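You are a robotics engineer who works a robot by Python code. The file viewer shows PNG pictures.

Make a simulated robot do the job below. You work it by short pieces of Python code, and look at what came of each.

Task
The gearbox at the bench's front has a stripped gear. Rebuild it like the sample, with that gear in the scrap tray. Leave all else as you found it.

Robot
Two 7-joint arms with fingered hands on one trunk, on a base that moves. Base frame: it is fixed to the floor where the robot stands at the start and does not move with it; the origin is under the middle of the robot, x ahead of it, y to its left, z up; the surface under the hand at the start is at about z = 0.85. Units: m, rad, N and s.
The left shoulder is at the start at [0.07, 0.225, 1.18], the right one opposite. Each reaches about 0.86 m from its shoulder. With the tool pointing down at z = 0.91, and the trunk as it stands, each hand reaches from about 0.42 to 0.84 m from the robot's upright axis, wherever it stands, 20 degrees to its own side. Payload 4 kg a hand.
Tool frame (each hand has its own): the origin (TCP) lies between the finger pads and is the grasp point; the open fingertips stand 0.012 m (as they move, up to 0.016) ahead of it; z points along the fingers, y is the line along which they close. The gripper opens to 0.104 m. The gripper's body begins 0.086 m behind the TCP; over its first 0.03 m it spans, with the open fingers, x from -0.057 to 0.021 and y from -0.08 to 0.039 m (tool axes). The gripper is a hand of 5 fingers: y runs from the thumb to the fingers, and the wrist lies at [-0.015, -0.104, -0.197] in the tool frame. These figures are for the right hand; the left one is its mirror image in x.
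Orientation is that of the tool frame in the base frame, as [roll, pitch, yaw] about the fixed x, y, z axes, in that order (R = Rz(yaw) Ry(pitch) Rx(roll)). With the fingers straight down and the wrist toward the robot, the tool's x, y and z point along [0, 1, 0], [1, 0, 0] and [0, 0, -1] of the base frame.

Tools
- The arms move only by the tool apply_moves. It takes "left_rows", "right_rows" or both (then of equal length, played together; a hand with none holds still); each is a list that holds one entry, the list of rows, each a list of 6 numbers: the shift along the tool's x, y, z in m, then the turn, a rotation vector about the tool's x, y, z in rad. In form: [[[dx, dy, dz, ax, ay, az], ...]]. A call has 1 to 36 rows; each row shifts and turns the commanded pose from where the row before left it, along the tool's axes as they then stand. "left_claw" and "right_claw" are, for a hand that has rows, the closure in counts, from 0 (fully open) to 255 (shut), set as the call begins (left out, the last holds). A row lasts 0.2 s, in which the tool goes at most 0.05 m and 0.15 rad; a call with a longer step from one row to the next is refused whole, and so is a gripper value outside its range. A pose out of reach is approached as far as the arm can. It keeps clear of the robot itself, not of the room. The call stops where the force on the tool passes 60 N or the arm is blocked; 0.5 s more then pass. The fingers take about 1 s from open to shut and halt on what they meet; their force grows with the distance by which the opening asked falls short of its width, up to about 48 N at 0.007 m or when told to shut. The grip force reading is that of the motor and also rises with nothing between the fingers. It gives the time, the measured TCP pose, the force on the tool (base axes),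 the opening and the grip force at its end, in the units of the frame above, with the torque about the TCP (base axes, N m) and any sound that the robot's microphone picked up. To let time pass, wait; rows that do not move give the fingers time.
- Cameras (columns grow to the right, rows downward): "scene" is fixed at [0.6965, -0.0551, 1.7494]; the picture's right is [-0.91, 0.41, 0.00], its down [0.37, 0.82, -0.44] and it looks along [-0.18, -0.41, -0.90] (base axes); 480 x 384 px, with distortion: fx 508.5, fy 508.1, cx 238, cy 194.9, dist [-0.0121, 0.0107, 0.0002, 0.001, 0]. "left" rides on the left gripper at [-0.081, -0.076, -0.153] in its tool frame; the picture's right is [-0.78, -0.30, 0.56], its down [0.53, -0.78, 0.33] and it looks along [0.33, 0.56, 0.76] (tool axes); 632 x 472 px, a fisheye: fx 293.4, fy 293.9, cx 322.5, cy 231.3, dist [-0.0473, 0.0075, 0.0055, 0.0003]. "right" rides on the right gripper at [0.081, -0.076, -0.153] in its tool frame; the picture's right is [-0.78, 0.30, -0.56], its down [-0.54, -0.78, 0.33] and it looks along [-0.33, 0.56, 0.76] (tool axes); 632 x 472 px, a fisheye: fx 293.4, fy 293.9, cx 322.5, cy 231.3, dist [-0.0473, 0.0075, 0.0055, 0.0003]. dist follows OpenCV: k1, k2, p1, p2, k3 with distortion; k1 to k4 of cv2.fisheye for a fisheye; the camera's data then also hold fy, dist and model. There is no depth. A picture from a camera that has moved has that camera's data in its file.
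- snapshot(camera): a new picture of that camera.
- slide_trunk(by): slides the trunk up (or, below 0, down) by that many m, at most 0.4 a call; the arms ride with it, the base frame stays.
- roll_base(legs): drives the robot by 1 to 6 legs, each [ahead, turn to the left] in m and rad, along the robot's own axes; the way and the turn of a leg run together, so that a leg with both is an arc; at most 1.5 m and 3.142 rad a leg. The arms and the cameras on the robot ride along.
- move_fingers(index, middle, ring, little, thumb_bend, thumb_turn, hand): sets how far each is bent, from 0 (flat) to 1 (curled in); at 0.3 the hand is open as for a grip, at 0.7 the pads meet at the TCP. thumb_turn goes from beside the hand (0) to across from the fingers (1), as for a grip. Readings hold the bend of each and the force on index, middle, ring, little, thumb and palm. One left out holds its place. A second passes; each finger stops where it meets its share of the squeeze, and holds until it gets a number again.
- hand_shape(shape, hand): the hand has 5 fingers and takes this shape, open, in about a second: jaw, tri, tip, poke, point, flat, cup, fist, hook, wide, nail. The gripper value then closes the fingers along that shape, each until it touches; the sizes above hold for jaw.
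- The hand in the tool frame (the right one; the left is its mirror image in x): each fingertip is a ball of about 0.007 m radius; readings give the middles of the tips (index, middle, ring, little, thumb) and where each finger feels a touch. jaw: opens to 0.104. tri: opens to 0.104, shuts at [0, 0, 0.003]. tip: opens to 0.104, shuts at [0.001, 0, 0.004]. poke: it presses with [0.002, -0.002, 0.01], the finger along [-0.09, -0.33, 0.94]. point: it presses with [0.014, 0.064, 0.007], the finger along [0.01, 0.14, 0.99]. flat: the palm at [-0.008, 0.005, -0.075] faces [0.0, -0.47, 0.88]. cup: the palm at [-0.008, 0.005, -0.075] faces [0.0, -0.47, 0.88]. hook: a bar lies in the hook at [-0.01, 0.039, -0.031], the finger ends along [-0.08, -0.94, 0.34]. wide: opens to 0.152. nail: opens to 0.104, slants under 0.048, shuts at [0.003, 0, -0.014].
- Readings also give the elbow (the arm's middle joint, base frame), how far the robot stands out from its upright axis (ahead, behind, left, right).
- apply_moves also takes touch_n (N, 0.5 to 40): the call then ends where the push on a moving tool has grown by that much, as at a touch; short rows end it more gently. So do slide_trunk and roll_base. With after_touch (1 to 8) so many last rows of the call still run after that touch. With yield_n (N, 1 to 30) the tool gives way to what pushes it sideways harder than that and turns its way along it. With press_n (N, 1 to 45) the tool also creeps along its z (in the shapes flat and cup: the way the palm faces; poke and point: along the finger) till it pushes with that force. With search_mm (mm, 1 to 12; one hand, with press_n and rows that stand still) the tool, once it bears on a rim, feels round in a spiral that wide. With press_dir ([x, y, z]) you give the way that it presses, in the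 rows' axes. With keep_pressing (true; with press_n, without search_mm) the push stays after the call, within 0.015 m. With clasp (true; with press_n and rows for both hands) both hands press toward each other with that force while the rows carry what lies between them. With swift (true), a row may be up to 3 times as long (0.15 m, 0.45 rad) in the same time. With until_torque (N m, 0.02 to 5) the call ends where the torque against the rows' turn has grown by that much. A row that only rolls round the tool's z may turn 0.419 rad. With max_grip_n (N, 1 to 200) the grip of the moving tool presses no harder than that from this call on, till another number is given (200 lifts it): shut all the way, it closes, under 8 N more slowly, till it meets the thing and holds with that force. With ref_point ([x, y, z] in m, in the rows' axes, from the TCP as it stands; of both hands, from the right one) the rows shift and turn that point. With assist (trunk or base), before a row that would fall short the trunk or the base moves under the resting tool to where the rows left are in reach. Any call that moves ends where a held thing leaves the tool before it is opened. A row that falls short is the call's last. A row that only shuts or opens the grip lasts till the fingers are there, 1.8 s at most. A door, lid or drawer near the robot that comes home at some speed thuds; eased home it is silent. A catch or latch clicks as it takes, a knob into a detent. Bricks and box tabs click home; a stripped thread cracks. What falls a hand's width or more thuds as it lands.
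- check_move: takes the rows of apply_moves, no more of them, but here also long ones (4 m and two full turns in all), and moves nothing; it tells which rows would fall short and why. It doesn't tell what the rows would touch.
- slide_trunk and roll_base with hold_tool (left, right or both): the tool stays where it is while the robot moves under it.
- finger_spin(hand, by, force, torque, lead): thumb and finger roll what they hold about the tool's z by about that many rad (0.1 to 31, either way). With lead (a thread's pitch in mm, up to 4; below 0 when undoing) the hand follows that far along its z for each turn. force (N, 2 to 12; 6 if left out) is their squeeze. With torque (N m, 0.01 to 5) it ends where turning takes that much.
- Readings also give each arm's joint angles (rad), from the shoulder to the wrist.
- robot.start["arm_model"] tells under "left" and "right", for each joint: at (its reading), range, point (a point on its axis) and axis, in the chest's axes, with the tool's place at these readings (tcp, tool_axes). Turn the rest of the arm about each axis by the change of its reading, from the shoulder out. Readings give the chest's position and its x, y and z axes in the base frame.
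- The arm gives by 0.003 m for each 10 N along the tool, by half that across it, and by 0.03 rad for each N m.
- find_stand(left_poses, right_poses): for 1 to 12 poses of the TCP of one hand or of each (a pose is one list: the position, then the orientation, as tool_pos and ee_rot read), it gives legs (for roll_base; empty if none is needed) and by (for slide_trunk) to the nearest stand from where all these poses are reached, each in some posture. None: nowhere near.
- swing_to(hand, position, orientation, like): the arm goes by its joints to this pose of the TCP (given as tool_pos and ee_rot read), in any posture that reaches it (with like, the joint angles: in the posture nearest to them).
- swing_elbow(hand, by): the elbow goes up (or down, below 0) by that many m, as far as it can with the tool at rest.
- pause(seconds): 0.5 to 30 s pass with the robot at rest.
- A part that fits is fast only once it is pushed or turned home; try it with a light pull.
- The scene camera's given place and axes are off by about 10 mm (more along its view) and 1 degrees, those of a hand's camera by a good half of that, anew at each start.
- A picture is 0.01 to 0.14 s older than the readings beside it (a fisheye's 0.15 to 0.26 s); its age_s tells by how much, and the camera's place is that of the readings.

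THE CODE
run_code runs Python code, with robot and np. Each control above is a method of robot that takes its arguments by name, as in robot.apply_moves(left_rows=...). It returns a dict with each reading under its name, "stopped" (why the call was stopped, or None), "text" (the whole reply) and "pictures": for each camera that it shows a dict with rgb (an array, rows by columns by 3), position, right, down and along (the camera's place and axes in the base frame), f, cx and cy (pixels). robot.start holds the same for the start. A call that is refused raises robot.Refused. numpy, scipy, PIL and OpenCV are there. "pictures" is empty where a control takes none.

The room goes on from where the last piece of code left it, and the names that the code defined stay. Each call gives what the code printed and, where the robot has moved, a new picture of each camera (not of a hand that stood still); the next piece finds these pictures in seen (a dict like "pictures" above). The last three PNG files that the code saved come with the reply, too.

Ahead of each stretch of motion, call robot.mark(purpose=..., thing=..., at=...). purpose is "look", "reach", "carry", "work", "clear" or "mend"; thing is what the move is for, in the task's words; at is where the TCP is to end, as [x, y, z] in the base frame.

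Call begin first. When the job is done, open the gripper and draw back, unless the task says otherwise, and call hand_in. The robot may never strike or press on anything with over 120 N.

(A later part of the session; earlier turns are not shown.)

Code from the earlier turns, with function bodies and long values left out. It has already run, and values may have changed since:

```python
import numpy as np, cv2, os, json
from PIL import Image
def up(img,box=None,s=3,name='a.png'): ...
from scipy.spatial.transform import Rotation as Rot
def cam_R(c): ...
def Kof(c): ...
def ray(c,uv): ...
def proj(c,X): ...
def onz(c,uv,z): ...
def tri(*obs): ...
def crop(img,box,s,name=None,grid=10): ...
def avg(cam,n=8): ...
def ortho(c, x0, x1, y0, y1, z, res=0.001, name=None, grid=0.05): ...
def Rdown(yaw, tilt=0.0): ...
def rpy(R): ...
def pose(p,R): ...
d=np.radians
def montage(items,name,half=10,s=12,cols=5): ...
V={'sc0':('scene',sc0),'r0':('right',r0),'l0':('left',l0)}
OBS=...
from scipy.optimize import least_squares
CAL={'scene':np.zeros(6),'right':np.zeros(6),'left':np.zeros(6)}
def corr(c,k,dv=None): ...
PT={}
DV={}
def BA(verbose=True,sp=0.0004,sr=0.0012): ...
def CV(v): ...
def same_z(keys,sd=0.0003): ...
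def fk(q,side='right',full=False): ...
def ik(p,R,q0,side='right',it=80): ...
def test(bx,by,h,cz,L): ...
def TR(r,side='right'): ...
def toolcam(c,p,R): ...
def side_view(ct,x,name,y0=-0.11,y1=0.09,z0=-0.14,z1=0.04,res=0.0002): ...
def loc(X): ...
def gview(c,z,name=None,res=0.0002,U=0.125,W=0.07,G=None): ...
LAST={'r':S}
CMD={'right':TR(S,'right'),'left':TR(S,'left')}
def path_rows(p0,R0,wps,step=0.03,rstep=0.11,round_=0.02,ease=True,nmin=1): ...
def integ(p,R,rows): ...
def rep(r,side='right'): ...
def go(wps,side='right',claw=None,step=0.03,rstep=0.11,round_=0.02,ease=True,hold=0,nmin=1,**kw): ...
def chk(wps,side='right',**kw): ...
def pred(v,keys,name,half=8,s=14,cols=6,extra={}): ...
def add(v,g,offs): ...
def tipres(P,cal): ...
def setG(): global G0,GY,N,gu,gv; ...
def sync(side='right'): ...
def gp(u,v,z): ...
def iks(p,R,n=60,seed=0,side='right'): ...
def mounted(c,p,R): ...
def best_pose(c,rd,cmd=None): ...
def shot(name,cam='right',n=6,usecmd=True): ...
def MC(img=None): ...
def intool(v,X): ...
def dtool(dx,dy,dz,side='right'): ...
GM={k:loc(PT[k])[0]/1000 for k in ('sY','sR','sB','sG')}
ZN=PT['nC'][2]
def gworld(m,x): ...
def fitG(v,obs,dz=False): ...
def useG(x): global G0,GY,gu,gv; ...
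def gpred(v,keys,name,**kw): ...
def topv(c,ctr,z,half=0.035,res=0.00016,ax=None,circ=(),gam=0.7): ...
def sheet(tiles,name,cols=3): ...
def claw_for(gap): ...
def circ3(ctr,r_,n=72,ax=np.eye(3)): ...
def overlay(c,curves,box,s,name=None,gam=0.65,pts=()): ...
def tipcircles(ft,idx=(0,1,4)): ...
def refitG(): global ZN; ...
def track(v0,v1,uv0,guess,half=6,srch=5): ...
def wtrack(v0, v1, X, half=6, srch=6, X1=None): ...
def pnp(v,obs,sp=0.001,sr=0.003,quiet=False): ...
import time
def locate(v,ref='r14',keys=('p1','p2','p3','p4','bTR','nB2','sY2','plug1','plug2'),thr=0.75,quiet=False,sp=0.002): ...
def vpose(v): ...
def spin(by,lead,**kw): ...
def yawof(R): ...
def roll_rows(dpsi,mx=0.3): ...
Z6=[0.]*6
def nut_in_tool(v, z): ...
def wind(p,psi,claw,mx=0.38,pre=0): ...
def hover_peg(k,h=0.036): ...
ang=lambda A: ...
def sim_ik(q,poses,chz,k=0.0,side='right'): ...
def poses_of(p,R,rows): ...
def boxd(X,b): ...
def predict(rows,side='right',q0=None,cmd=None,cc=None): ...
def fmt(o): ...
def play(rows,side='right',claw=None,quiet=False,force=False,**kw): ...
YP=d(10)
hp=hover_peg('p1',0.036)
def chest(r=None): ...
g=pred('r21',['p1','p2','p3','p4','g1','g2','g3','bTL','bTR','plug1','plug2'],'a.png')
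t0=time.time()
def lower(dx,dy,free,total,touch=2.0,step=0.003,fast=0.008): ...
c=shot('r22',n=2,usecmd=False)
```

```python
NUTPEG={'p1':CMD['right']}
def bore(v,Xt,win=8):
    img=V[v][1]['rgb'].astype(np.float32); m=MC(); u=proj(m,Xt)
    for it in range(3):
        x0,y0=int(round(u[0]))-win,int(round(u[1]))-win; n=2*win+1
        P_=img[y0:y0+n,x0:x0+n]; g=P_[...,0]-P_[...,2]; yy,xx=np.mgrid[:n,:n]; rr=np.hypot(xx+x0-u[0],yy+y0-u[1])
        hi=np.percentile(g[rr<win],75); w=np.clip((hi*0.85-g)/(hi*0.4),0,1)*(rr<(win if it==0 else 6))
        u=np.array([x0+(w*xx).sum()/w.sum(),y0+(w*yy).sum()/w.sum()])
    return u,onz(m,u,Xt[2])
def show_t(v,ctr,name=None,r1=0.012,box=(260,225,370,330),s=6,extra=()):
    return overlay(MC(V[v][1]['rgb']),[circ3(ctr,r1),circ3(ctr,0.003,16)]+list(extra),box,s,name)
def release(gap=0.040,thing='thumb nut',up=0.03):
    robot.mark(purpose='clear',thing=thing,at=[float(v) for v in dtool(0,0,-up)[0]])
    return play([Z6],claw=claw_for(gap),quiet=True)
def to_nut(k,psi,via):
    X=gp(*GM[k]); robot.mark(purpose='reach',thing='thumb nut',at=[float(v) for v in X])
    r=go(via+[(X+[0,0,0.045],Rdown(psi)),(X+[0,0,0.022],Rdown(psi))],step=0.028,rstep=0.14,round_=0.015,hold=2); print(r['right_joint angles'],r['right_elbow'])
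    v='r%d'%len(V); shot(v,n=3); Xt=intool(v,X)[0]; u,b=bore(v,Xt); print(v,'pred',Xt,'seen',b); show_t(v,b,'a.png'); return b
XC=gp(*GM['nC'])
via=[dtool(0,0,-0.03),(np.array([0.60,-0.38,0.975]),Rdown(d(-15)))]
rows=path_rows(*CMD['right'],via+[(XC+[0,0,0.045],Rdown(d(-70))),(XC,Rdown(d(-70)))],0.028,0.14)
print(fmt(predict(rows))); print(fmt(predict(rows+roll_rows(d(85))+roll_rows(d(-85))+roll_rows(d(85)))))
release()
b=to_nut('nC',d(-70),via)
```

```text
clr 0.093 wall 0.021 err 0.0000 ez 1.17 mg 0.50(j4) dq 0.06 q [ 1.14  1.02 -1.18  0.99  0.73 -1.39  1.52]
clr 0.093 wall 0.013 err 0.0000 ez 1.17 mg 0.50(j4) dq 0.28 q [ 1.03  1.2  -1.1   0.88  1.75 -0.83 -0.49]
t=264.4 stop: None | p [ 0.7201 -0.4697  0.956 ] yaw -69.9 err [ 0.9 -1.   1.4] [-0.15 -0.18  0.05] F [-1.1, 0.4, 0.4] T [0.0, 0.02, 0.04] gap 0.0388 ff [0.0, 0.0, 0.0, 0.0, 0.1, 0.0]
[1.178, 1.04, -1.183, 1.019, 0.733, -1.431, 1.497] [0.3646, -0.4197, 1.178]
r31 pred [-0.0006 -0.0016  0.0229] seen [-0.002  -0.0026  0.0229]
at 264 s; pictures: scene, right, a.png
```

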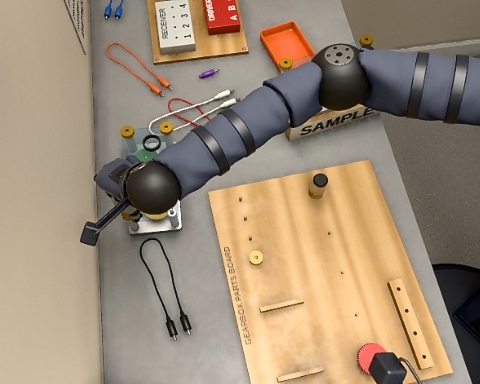

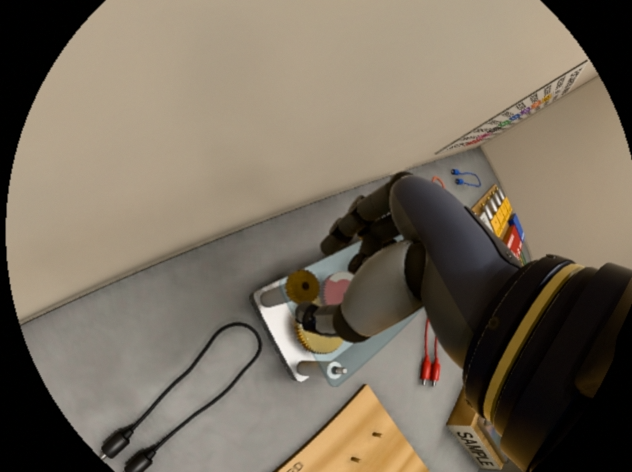

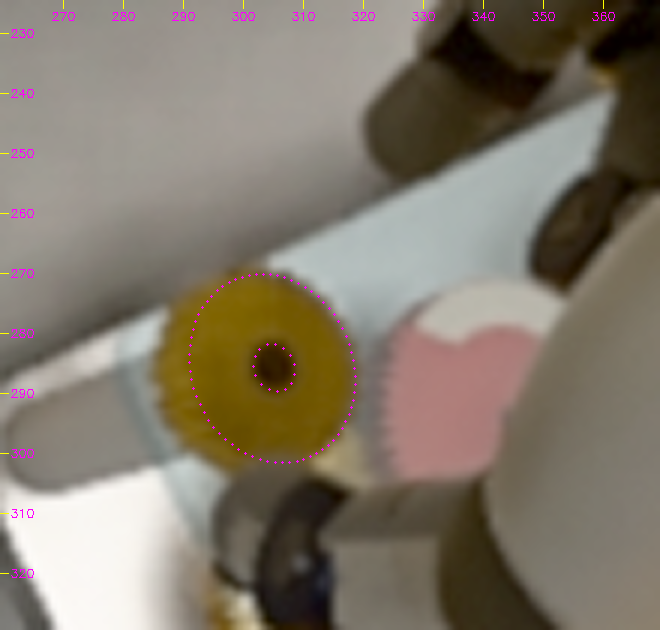

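```python
def seen_bore(z,n=2):
    v='r%d'%len(V); shot(v,n=n,usecmd=False); u,b=bore(v,np.array([0,0,z])); return v,b
r=go([dtool(-0.0017,-0.0024,0.008),dtool(-0.0017,-0.0024,0.0235)],step=0.008,round_=0.002,ease=False,hold=2)
v1,b1=seen_bore(TR(r)[0][2]-ZN); print(b1)
robot.mark(purpose='work',thing='thumb nut',at=[float(v) for v in CMD['right'][0]])
r=play([Z6]*3+roll_rows(d(82))+[Z6],claw=255,max_grip_n=10); print(r['right_fingertips'])
v2,b2=seen_bore(TR(r)[0][2]-ZN); print(b2)
Image.fromarray(np.hstack([show_t(v1,b1),show_t(v2,b2)])).save('a.png')
shot('sc8','scene',2); print([np.round(track('sc4','sc8',u,u,half=7,srch=3)[0]-np.array(u),2) for u in [(170.5,226),(133,228)]])
```

```text
t=265.7 stop: None | p [ 0.7187 -0.4659  0.9321] yaw -69.9 err [1.9 1.1 1. ] [-0.15 -0.18  0.05] F [-0.5, -0.4, -0.6] T [-0.01, -0.03, 0.0] gap 0.0388 ff [0.1, 0.1, 0.0, 0.0, 0.0, 0.1]
[-0.0005  0.0008 -0.0005]
t=269.2 stop: None | p [ 0.716  -0.4662  0.9324] yaw 11.8 err [-0.8  0.8  1.3] [ 0.15 -0.18 -0.24] F [-2.8, 1.0, 2.0] T [-0.03, 0.02, -0.03] gap 0.0205 ff [6.8, 0.0, 0.1, 0.0, 9.2, 0.2]
[[-0.0002, 0.0164, 0.003], [-0.0083, -0.0033, -0.0589], [-0.0248, -0.0039, -0.066], [-0.0385, -0.0048, -0.071], [0.0016, -0.0123, 0.0022]]
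[-0.0016  0.0021 -0.0002]
[array([0.25, 0.  ]), array([0., 0.])]
at 269 s; pictures: scene, right, a.png
```

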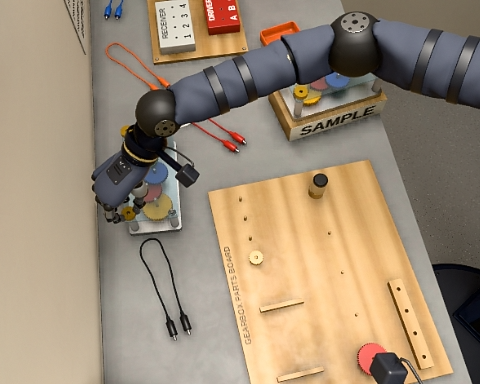

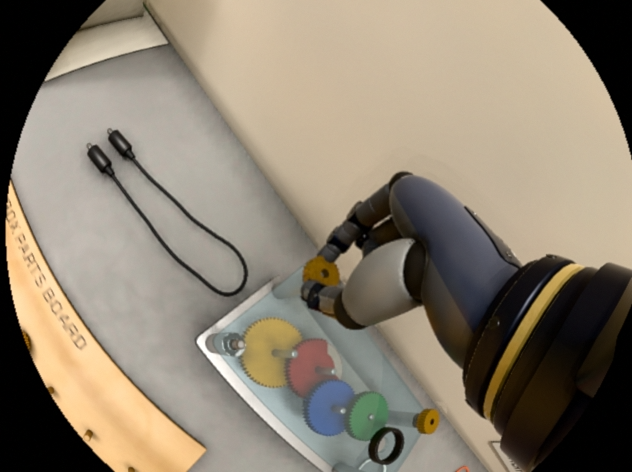

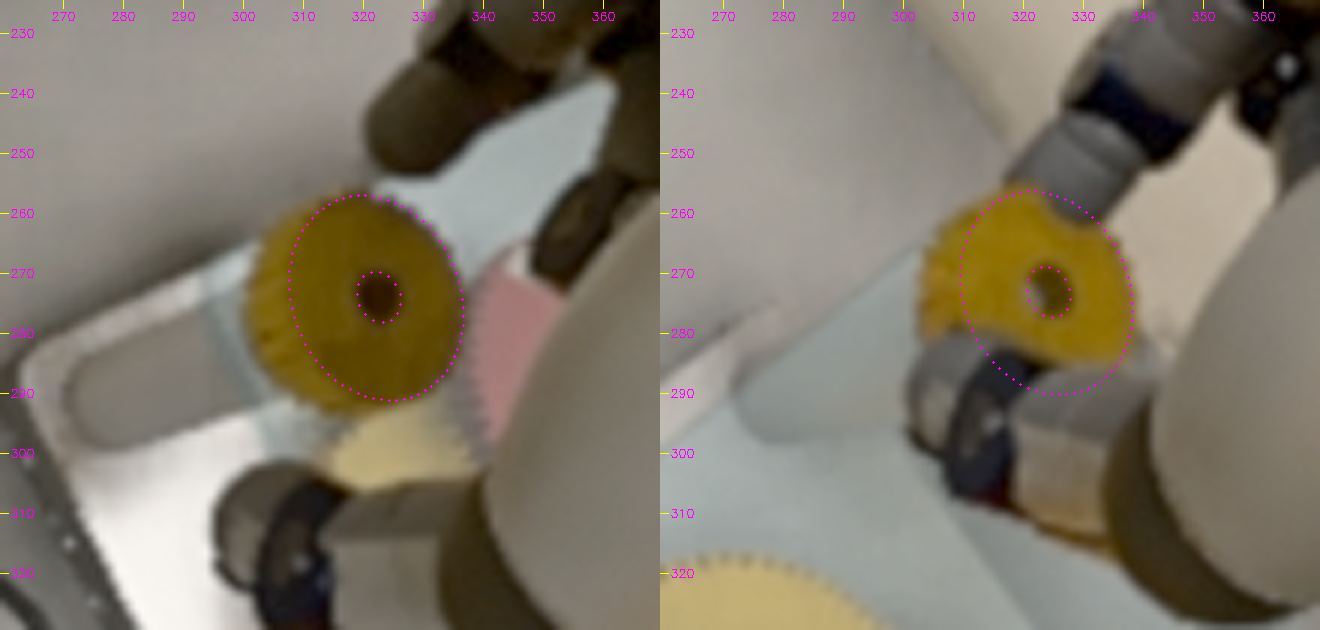

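```python
print(v1,v2,r.get('right_touch'),r['right_bend'])
PT['nA2']=gp(*GM['nA'])
g=pred(v2,['nC2','nA2','sY2','sR2','sB2','sG2','bTR','p3','p4','plug1','plug2'],'a.png')
overlay(V[v2][1],[],(190,235,370,400),7,'b.png')
```

```text
r32 r33 [[0.0003, 0.0152, 0.0023], None, None, None, [0.0019, -0.0109, 0.0015]] [0.63, 1.0, 1.0, 1.0, 0.65, 1.0]
at 269 s; pictures: a.png, b.png
```

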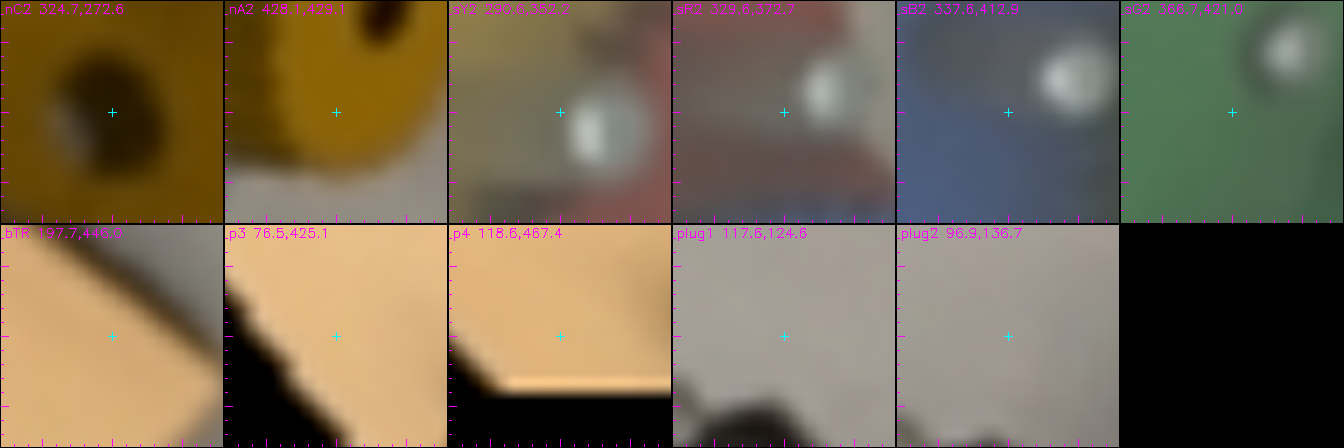

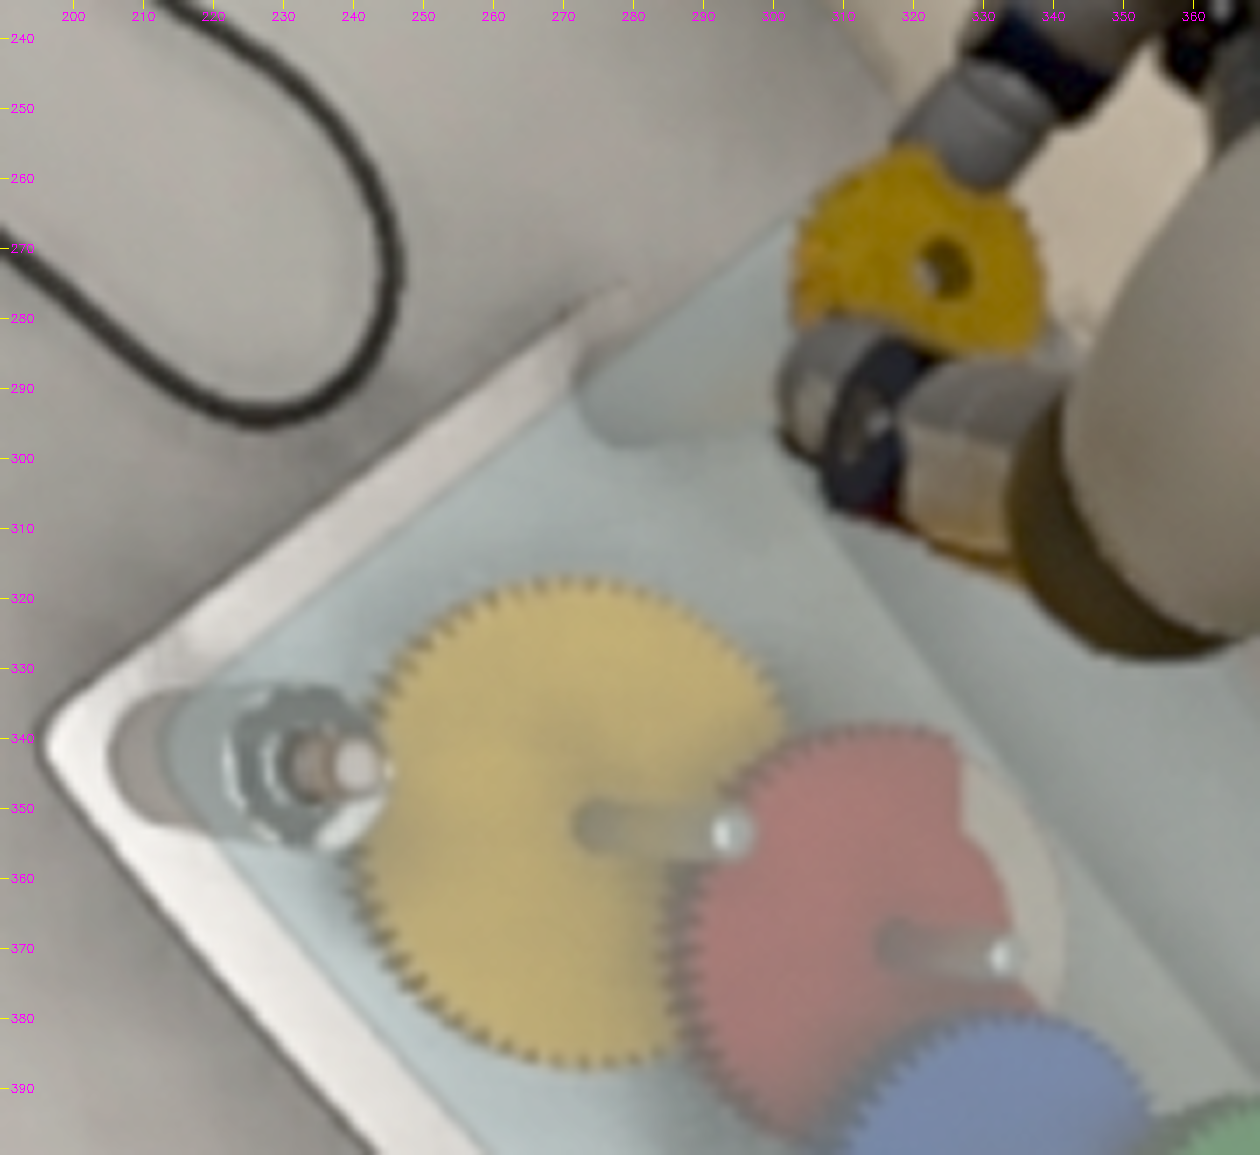

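```python
r=play([Z6]*3); print(r['right_fingertips'],r.get('right_touch'),r['right_mean force'])
v2,b2=seen_bore(TR(r)[0][2]-ZN); print(b2)
g=pred(v2,['nC2','nA2','sY2','sR2','sB2','sG2','bTR','p3','p4','plug1','plug2'],'a.png')
show_t(v2,b2,'b.png')
```

```text
t=269.8 stop: None | p [ 0.716  -0.4662  0.9324] yaw 11.8 err [-0.8  0.8  1.3] [ 0.18 -0.29 -0.24] F [-2.9, 1.4, 2.1] T [0.01, 0.01, -0.01] gap 0.0205 ff [6.7, 0.0, 0.0, 0.0, 9.4, 0.0]
[[-0.0002, 0.0164, 0.003], [-0.0083, -0.0033, -0.0589], [-0.0248, -0.0039, -0.066], [-0.0385, -0.0048, -0.071], [0.0016, -0.0123, 0.0022]] [[-0.0002, 0.0148, 0.0027], None, None, None, [0.0019, -0.0106, 0.0015]] [-2.82, 1.54, 1.45]
[-0.0015  0.0022 -0.0002]
at 270 s; pictures: scene, a.png, b.png
```

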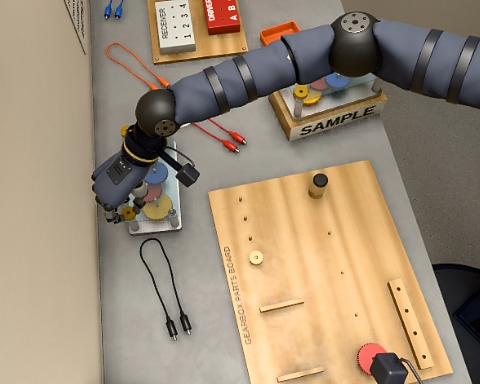

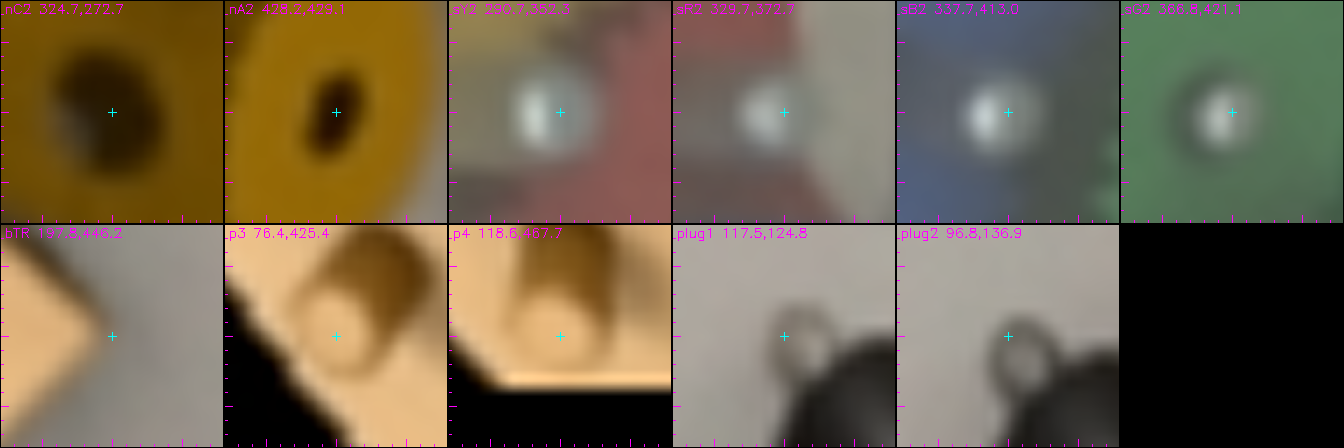

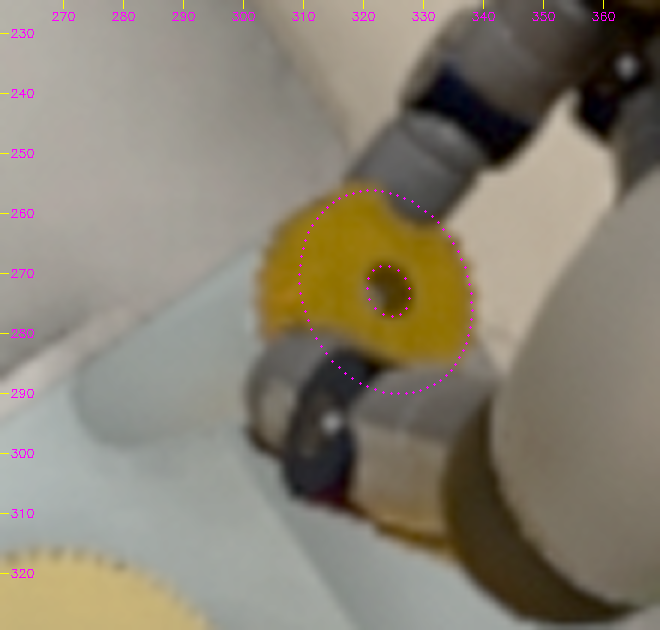

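```python
def stroke(pn,a,b,grip=7,gap=0.034,quiet=True):
    # open, wind to a (TCP to pn), shut, turn to b
    p0,R0=CMD['right']; y0=yawof(R0); y1=y0+np.clip(a-y0,-0.06,0.06)
    rows=[Z6]+path_rows(p0,R0,[(pn,Rdown(y1))],0.01,0.15,0,False)+(roll_rows(a-y1,0.36) if abs(a-y1)>1e-4 else [])
    r1=play(rows,claw=claw_for(gap),quiet=True)
    if r1['stopped']: rep(r1); raise RuntimeError('stopped in wind')
    r=play([Z6]*3+roll_rows(b-a,0.3),claw=255,max_grip_n=grip,quiet=True)
    ft=np.array(r['right_fingertips'])
    print('t=%.0f open %.4f F%s | F%s Tz %.2f ff %s tips %s %s z %.4f ez %.2f'%(r['clock'],r1['right_finger_gap'],r1['right_wrist_force'],r['right_wrist_force'],r['right_ft_torque'][2],np.array(r['right_finger forces'])[[0,4]],ft[0],ft[4],r['right_tool_pos'][2],r['right_elbow'][2]),r['stopped'] or '',[l for l in r['text'].split('\n') if ':' not in l or 'sound' in l])
    if r['stopped']: raise RuntimeError('stopped')
    return r
pC=CMD['right'][0]+np.array([0.001,-0.0008,-0.0012]); turned=d(82)
for i in range(6):
    r=stroke(pC+[0,0,0.001*turned/(2*np.pi)],d(-70),d(12)); turned+=d(82)
r=play([Z6]*2,quiet=True)
def rise(k,keys):
    v='r%d'%len(V); shot(v,n=2,usecmd=False); X=gp(*GM[k]); Xt=intool(v,X)[0]
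    u,b=bore(v,np.array([0,0,0.0])); s=least_squares(lambda z:proj(CV(v),np.r_[X[:2],z])-u,[0.93]); print(v,'bore',u,b,'rise %.4f'%(s.x[0]-ZN),s.fun); show_t(v,b,'a.png'); return v
print(turned/2/np.pi); v=rise('nC',None)
```

```text
t=276 open 0.0329 F[1.2, -0.3, 0.7] | F[-2.7, 2.3, 7.8] Tz -0.04 ff [5.4 6. ] tips [0.0003 0.0193 0.0032] [ 0.     -0.0172  0.0028] z 0.9332 ez 1.17  []
t=281 open 0.0347 F[0.1, -0.5, 0.2] | F[-2.8, 1.5, 4.6] Tz -0.03 ff [5.4 5.9] tips [0.0015 0.0195 0.0031] [ 0.0002 -0.0187  0.0027] z 0.9339 ez 1.17  []
t=287 open 0.0355 F[-0.2, -0.5, 0.6] | F[-1.2, 0.7, 0.2] Tz -0.03 ff [4.5 5.8] tips [-0.0005  0.019   0.0029] [ 0.0001 -0.0171  0.0029] z 0.9332 ez 1.17  []
t=293 open 0.0311 F[-0.3, 0.1, 0.0] | F[-1.0, 1.5, 0.9] Tz -0.06 ff [4.8 5.4] tips [0.     0.0178 0.0027] [ 0.0014 -0.0177  0.0025] z 0.9322 ez 1.16  []
t=299 open 0.0340 F[0.9, -1.5, 0.4] | F[-0.7, 2.8, 3.2] Tz 0.01 ff [5.2 5.9] tips [-0.0001  0.0173  0.0025] [ 0.0013 -0.0181  0.0035] z 0.9340 ez 1.15  []
t=305 open 0.0346 F[0.4, 0.6, 0.0] | F[-0.8, 1.2, 0.0] Tz -0.08 ff [4.7 5.8] tips [-0.0009  0.0197  0.0033] [ 0.0015 -0.0173  0.0029] z 0.9324 ez 1.15  []
1.5944444444444446
r36 bore [323.9833 273.7695] [-0.0017  0.0017  0.    ] rise 0.0022 [0.2914 0.7208]
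at 306 s; pictures: scene, right, a.png
```

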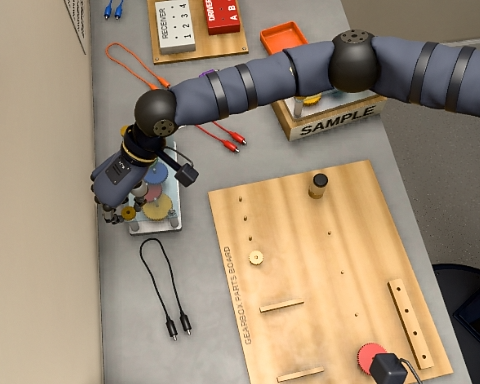

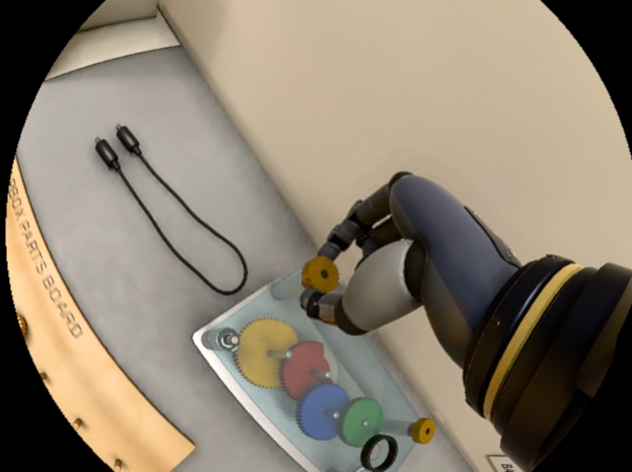

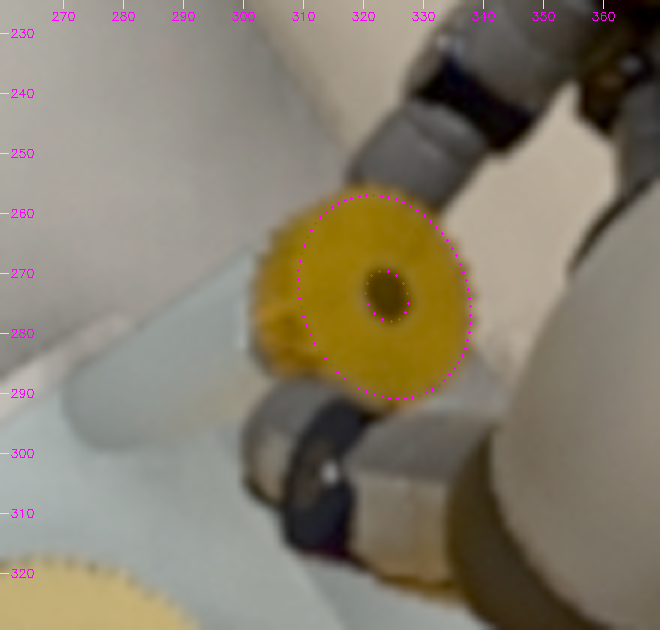

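```python
def pull_test(h=0.003):
    r=play([[0,0,-h/2,0,0,0],[0,0,-h/2,0,0,0],Z6,Z6,Z6],quiet=True); f=r['right_mean force']; print('pull',f,r['right_fingertips'][0],r['right_fingertips'][4]); return f[2]>-0.8
def undo(pn,a,b,turned,first=4.15,mx=5.2):
    while turned<mx*2*np.pi:
        stroke(pn+[0,0,0.001*min(turned/(2*np.pi),4.2)],a,b); turned+=b-a
        if turned>=first*2*np.pi:
            if pull_test(): print('free at',turned/2/np.pi); return turned,True
            play([[0,0,0.003,0,0,0]],quiet=True)
    return turned,False
turned,free=undo(pC+[0,0,0.0005],d(-70),d(12),turned)
v=rise('nC',None)
```

```text
t=311 open 0.0336 F[0.8, 0.3, -0.6] | F[1.3, -0.8, 0.7] Tz -0.02 ff [7.3 5.6] tips [0.0001 0.0172 0.0046] [ 0.0006 -0.0192  0.0026] z 0.9339 ez 1.15  []
t=317 open 0.0341 F[0.0, 0.0, -0.4] | F[1.2, 0.3, 1.0] Tz -0.01 ff [6.6 5.4] tips [-0.0002  0.0179  0.0041] [ 0.0012 -0.0187  0.001 ] z 0.9334 ez 1.14  []
t=322 open 0.0314 F[-0.7, 0.8, -0.4] | F[0.7, -1.8, 1.0] Tz -0.06 ff [7.6 6.9] tips [-0.0003  0.0181  0.0035] [ 0.0007 -0.0178  0.0029] z 0.9345 ez 1.14  []
t=328 open 0.0367 F[0.2, -0.2, 0.3] | F[0.9, -1.8, -0.3] Tz 0.01 ff [6.2 4.9] tips [0.0007 0.0169 0.0045] [ 0.0009 -0.0191  0.0019] z 0.9329 ez 1.14  []
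t=334 open 0.0346 F[0.2, -0.2, 0.0] | F[0.3, 0.6, 0.6] Tz -0.06 ff [7.1 5.9] tips [0.0007 0.0173 0.0045] [ 0.0008 -0.0185  0.0029] z 0.9344 ez 1.14  []
t=339 open 0.0352 F[-1.0, 0.5, -1.0] | F[-1.0, 0.6, -0.3] Tz -0.02 ff [3.4 4.1] tips [-0.0002  0.018   0.0037] [ 0.001  -0.0191  0.0028] z 0.9339 ez 1.14  []
t=345 open 0.0338 F[-0.3, 0.3, -0.1] | F[2.2, -0.7, -0.1] Tz -0.02 ff [7.  5.6] tips [0.0004 0.0168 0.0042] [ 0.0007 -0.0186  0.003 ] z 0.9340 ez 1.14  []
t=350 open 0.0330 F[0.4, 0.0, 0.4] | F[0.9, -2.7, 1.1] Tz -0.03 ff [7.3 6.2] tips [-0.0001  0.018   0.0034] [-0.0004 -0.0187  0.0024] z 0.9348 ez 1.14  []
t=357 open 0.0327 F[0.0, -0.2, 0.2] | F[0.8, 1.8, 0.6] Tz 0.01 ff [6.6 6. ] tips [-0.0001  0.0168  0.0042] [ 0.0002 -0.0192  0.0034] z 0.9338 ez 1.14  []
t=363 open 0.0327 F[0.1, 0.9, -0.7] | F[1.8, -0.5, 0.3] Tz -0.05 ff [7.8 6. ] tips [0.0001 0.0181 0.0033] [-0.0002 -0.0185  0.0027] z 0.9343 ez 1.14  []
t=368 open 0.0337 F[0.6, -0.5, -0.9] | F[1.8, -1.6, 0.5] Tz -0.03 ff [7.8 6.1] tips [-0.0005  0.0182  0.0037] [ 0.0007 -0.0176  0.002 ] z 0.9358 ez 1.14  []
t=375 open 0.0353 F[0.4, 0.2, -0.5] | F[2.2, 1.2, -0.2] Tz -0.05 ff [7.9 5.8] tips [0.0002 0.0185 0.0038] [-0.0003 -0.0183  0.0036] z 0.9340 ez 1.14  []
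pull [2.23, 1.88, -1.77] [0.0002, 0.0185, 0.0038] [-0.0003, -0.0183, 0.0036]
t=382 open 0.0333 F[-0.3, -0.5, 0.4] | F[2.3, -1.5, 0.4] Tz 0.03 ff [7.6 5.7] tips [-0.0003  0.0168  0.0039] [-0.0002 -0.0185  0.0031] z 0.9345 ez 1.14  []
pull [1.27, -0.85, -0.48] [-0.0003, 0.0168, 0.0039] [0.0003, -0.019, 0.0021]
free at 4.555555555555555
r37 bore [323.133 273.818] [-0.0011  0.0013  0.    ] rise 0.0057 [-0.3365 -0.8098]
at 384 s; pictures: scene, right, a.png
```

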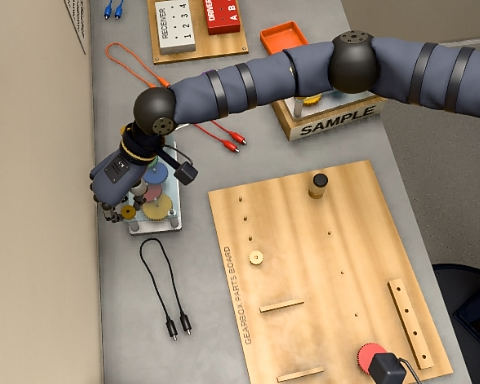

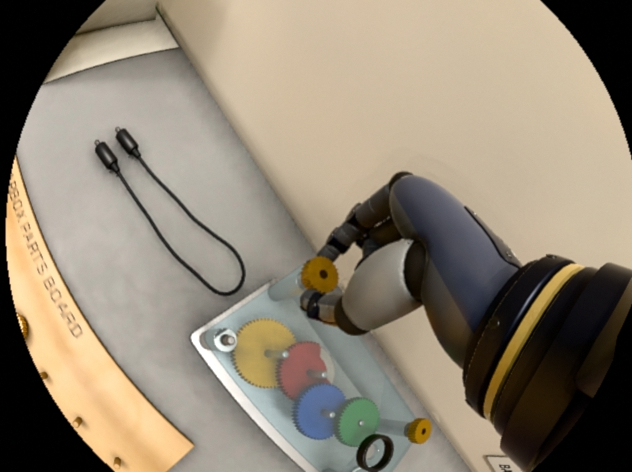

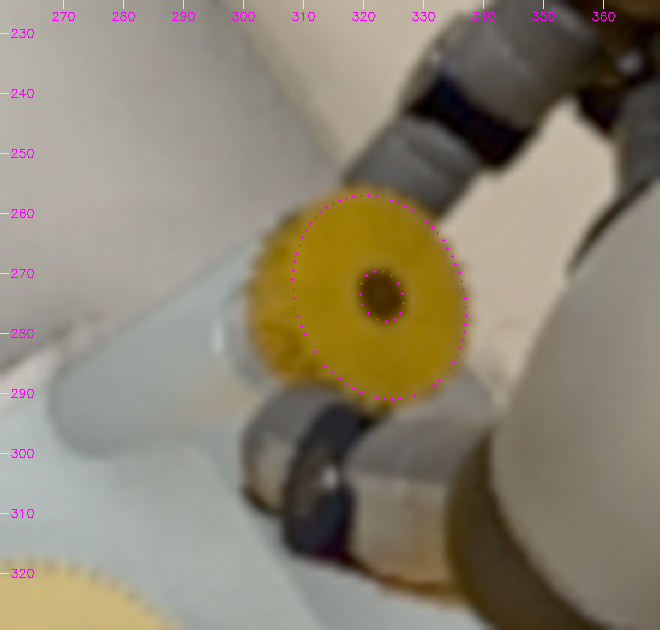

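```python
robot.mark(purpose='carry',thing='thumb nut',at=[float(PT['p2'][0]),float(PT['p2'][1]),0.871])
p,R=CMD['right']
r=go([(p+[0.0007,-0.0004,0.003],R),(p+[0.0007,-0.0004,0.010],R)],step=0.003,round_=0.0,ease=False,touch_n=3)
print(r['right_finger_gap'],r.get('right_touch'))
def to_peg(k,via):
    r=go(via+[hover_peg(k,0.036)],step=0.025,round_=0.012,hold=3); print(r['right_joint angles'],r['right_elbow'])
    v='r%d'%len(V); shot(v,n=3,usecmd=False); return v
if not r['stopped'] and r['right_finger_gap']>0.015:
    v=to_peg('p2',[dtool(0,0,-0.02),(np.array([0.62,-0.41,0.968]),Rdown(YP)),hover_peg('p2',0.06)])
    g=pred(v,['p2','p3','p4','g1','g2','g3','bTL','bTR'],'a.png'); u,b=bore(v,np.array([0,0,-0.002])); print(b); show_t(v,b,'b.png')
```

```text
t=384.7 stop: None | p [ 0.7186 -0.47    0.948 ] yaw 11.8 err [ 0.1 -1.8  0.4] [ 0.29 -0.27 -0.19] F [-0.3, -0.3, 0.1] T [0.0, 0.02, 0.01] gap 0.0202 ff [6.6, 0.0, 0.0, 0.0, 6.6, 0.0]
0.0202 [[0.0003, 0.013, 0.0045], None, None, None, [-0.0003, -0.0126, 0.0024]]
t=388.8 stop: None | p [ 0.527  -0.3569  0.906 ] yaw 9.9 err [-1.2  1.  -0.1] [-0.    0.02 -0.13] F [-0.8, -0.4, 0.4] T [-0.05, 0.0, -0.03] gap 0.0203 ff [6.3, 0.0, 0.0, 0.0, 6.3, 0.0]
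[0.356, 1.742, -0.962, 1.99, 0.84, -0.436, 0.937] [0.2053, -0.5171, 1.2839]
[ 0.    -0.    -0.002]
at 389 s; pictures: scene, right, a.png, b.png
```

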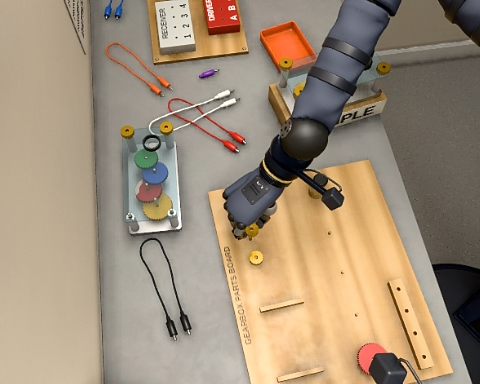

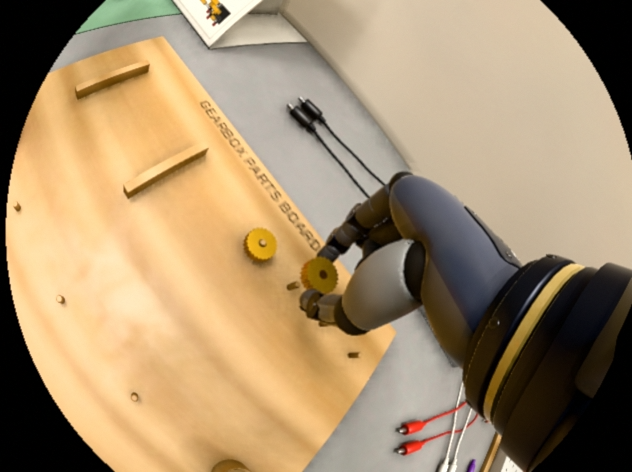

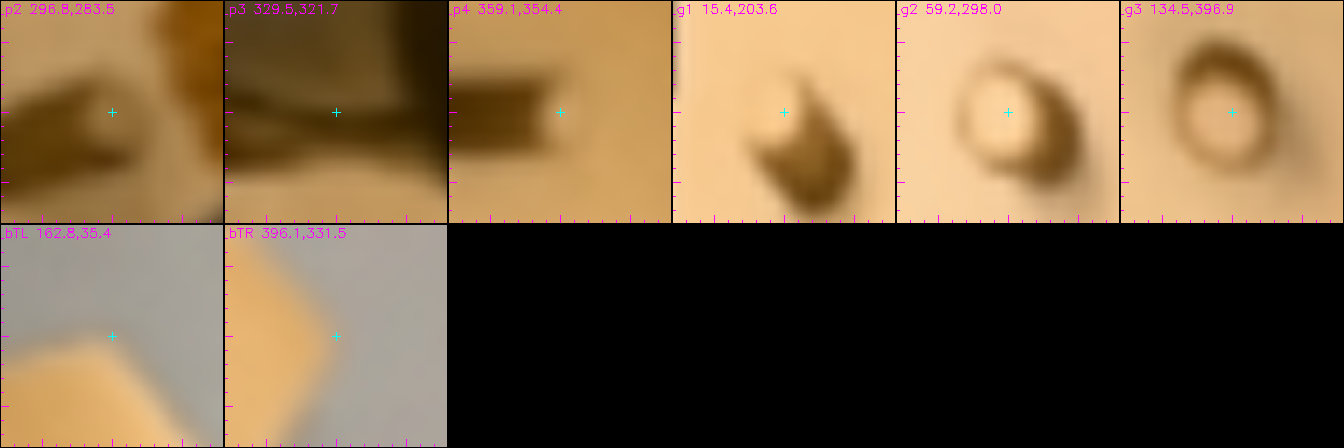

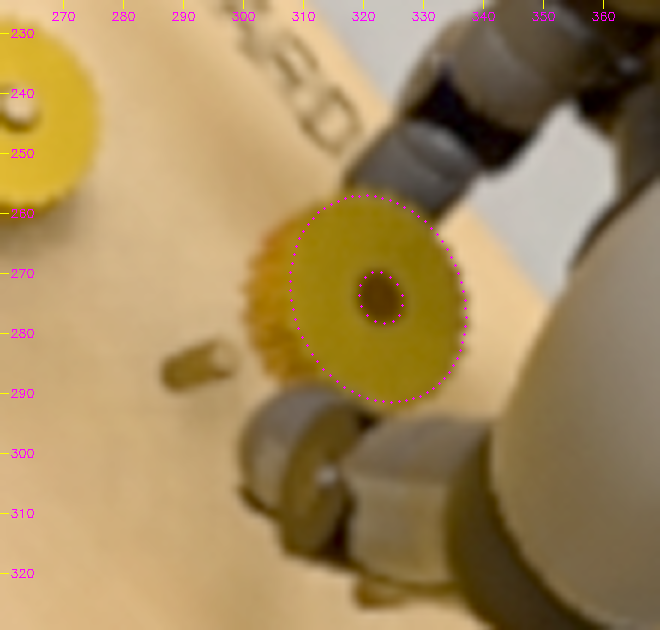

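```python
def seen_at(v,X,uv):
    Xt=intool(v,X)[0]; return onz(MC(),uv,Xt[2])
t_=seen_at(v,PT['p2'],(296.9,283.8)); print(t_,b)
r=lower(t_[0]-b[0],t_[1]-b[1],0.015,0.040)
NUTPEG['p2']=CMD['right']
c=shot('tmp',n=1,usecmd=False); overlay(c,[],(270,235,360,320),5,'b.png')
XB=gp(*GM['nB'])
via=[dtool(0,0,-0.03),(np.array([0.575,-0.45,0.975]),Rdown(d(-25)))]
for lo,hi in [(-95,20),(-85,20)]:
    rows=path_rows(*CMD['right'],via+[(XB+[0,0,0.045],Rdown(d(lo))),(XB,Rdown(d(lo)))],0.028,0.14)
    print(fmt(predict(rows))); print(fmt(predict(rows+roll_rows(d(hi-lo),0.15))))
```

```text
[-0.0005  0.0011  0.0354] [ 0.    -0.    -0.002]
t=391.8 stop: stopped in row 11 (right hand): the force on the tool changed by as much as | p [ 0.5304 -0.3581  0.8688] yaw 9.9 err [ 1.   0.2 -0.1] [ 0.02 -0.09 -0.13] F [0.4, 0.3, 0.3] T [-0.01, 0.0, 0.02] gap 0.0228 ff [7.2, 0.1, 0.1, 0.0, 6.6, 0.1]
went down 0.0372
clr 0.073 wall 0.062 err 0.0000 ez 1.17 mg 0.41(j6) dq 0.05 q [ 0.64  1.29 -0.67  1.11  0.73 -1.53  1.7 ]
clr 0.073 wall 0.062 err 0.0000 ez 1.17 mg 0.41(j6) dq 0.20 q [ 0.55  1.49 -0.87  0.8   2.34 -0.91 -1.1 ]
clr 0.073 wall 0.078 err 0.0000 ez 1.18 mg 0.54(j6) dq 0.05 q [ 0.57  1.37 -0.69  1.2   0.79 -1.4   1.62]
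clr 0.073 wall 0.078 err 0.0000 ez 1.18 mg 0.51(j5) dq 0.21 q [ 0.56  1.49 -0.88  0.8   2.34 -0.91 -1.11]
at 392 s; pictures: scene, right, b.png
```

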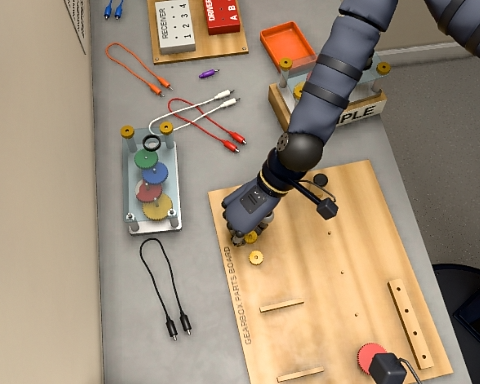

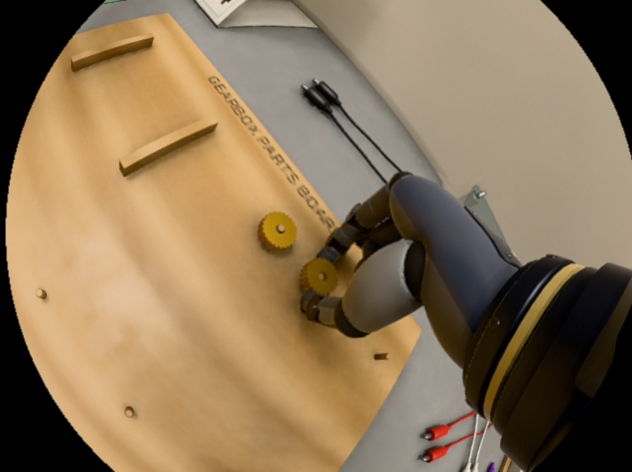

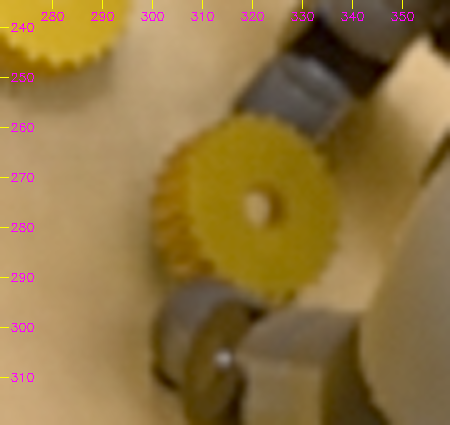

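```python
rows=path_rows(*CMD['right'],via+[(XB+[0,0,0.045],Rdown(d(-100))),(XB,Rdown(d(-100)))],0.028,0.14)
print(fmt(predict(rows+roll_rows(d(100),0.15))))
def to_nut(k,psi,via):
    X=gp(*GM[k]); robot.mark(purpose='reach',thing='thumb nut',at=[float(v) for v in X])
    r=go(via+[(X+[0,0,0.045],Rdown(psi)),(X+[0,0,0.022],Rdown(psi))],step=0.028,rstep=0.14,round_=0.015,hold=3); print(r['right_joint angles'],r['right_elbow'])
    v='r%d'%len(V); shot(v,n=3,usecmd=False); Xt=intool(v,X)[0]; u,b=bore(v,Xt); print(v,'pred',Xt,'seen',b); show_t(v,b,'a.png',s=5); return b
release()
b=to_nut('nB',d(-100),via)
```

```text
clr 0.073 wall 0.054 err 0.0000 ez 1.16 mg 0.35(j6) dq 0.17 q [ 0.45  1.62 -0.94  1.07  2.22 -0.58 -0.57]
t=398.1 stop: None | p [ 0.5916 -0.6118  0.9548] yaw -100.1 err [-0.5  0.3  0.2] [ 0.01 -0.12 -0.08] F [0.1, -0.6, 0.2] T [0.0, 0.01, 0.04] gap 0.0407 ff [0.0, 0.0, 0.1, 0.1, 0.0, 0.0]
[0.693, 1.267, -0.628, 1.093, 0.688, -1.634, 1.71] [0.2858, -0.4799, 1.1682]
r40 pred [-0.0004 -0.      0.0221] seen [-0.0016 -0.0006  0.0221]
at 398 s; pictures: scene, right, a.png
```

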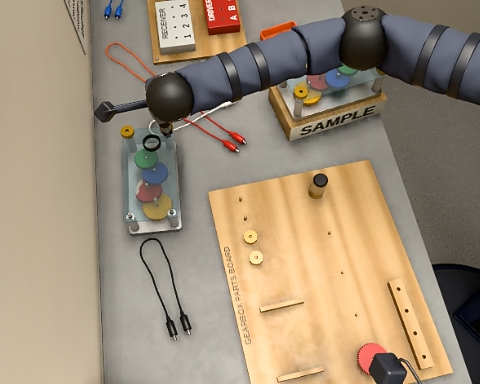

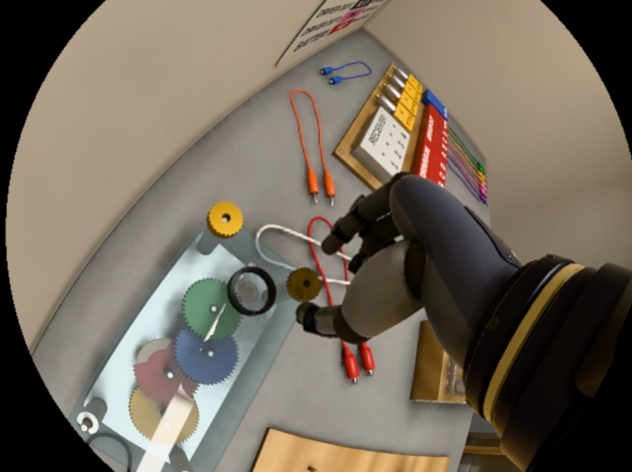

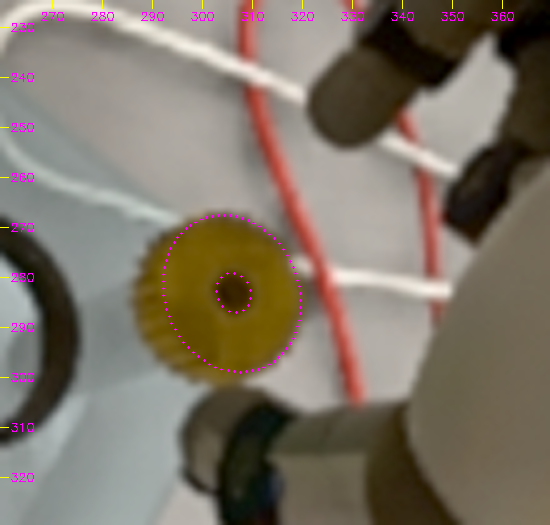

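```python
def first_stroke(b,a,e,grip=7):
    r=go([dtool(b[0]*0.8,b[1]*0.8,0.008),dtool(b[0]*0.8,b[1]*0.8,b[2]+0.0005)],step=0.008,round_=0.002,ease=False,claw=claw_for(0.035))
    robot.mark(purpose='work',thing='thumb nut',at=[float(v) for v in CMD['right'][0]])
    r=play([Z6]*3+roll_rows(e-a),claw=255,max_grip_n=grip); print(r['right_fingertips'][0],r['right_fingertips'][4]); return CMD['right'][0].copy()
pB=first_stroke(b,d(-100),d(0)); turned=d(100)
for i in range(4):
    r=stroke(pB+[0,0,0.001*turned/(2*np.pi)],d(-100),d(0)); turned+=d(100)
r=play([Z6]*2,quiet=True); print(turned/2/np.pi,r['right_joint angles']); v=rise('nB',None)
```

```text
t=399.2 stop: None | p [ 0.592  -0.6106  0.9325] yaw -100.1 err [1.2 0.8 0.5] [ 0.11 -0.25 -0.08] F [-0.5, -0.1, 0.3] T [0.02, -0.01, 0.01] gap 0.0326 ff [0.0, 0.0, 0.0, 0.0, 0.0, 0.0]
t=402.6 stop: None | p [ 0.5915 -0.6169  0.9336] yaw -0.1 err [ 0.7 -5.5  1.6] [-0.46 -0.38 -0.1 ] F [2.2, -9.8, 0.3] T [-0.01, -0.02, 0.01] gap 0.0132 ff [8.4, 0.0, 0.0, 0.0, 6.4, 0.0]
[0.0006, 0.0128, 0.0038] [-0.0036, -0.0118, 0.0016]
t=411 open 0.0359 F[0.0, 0.4, -0.2] | F[2.7, 4.9, 0.5] Tz -0.07 ff [8.2 6.2] tips [0.001  0.0152 0.004 ] [ 0.0014 -0.0211  0.0028] z 0.9335 ez 1.25  []
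t=418 open 0.0335 F[-0.4, -0.4, 0.9] | F[0.0, 7.7, 0.4] Tz -0.02 ff [7.5 7.9] tips [0.0005 0.0145 0.0044] [ 0.0024 -0.0193  0.0022] z 0.9329 ez 1.25  []
t=426 open 0.0344 F[-0.4, -0.4, -0.3] | F[2.1, 4.5, 0.3] Tz -0.01 ff [7.4 6.2] tips [-0.0003  0.0152  0.0032] [ 0.0011 -0.0213  0.0023] z 0.9350 ez 1.25  []
t=434 open 0.0323 F[-0.1, 0.3, 0.2] | F[2.3, 2.1, 0.8] Tz -0.02 ff [7.5 5.2] tips [0.0007 0.0147 0.0041] [-0.0007 -0.0213  0.003 ] z 0.9346 ez 1.25  []
1.388888888888889 [0.262, 1.637, -0.771, 1.084, 2.251, -0.571, -0.576]
r41 bore [318.3388 276.6553] [ 0.0017 -0.0025  0.    ] rise -0.0041 [0.4653 1.1977]
at 434 s; pictures: scene, right, a.png
```

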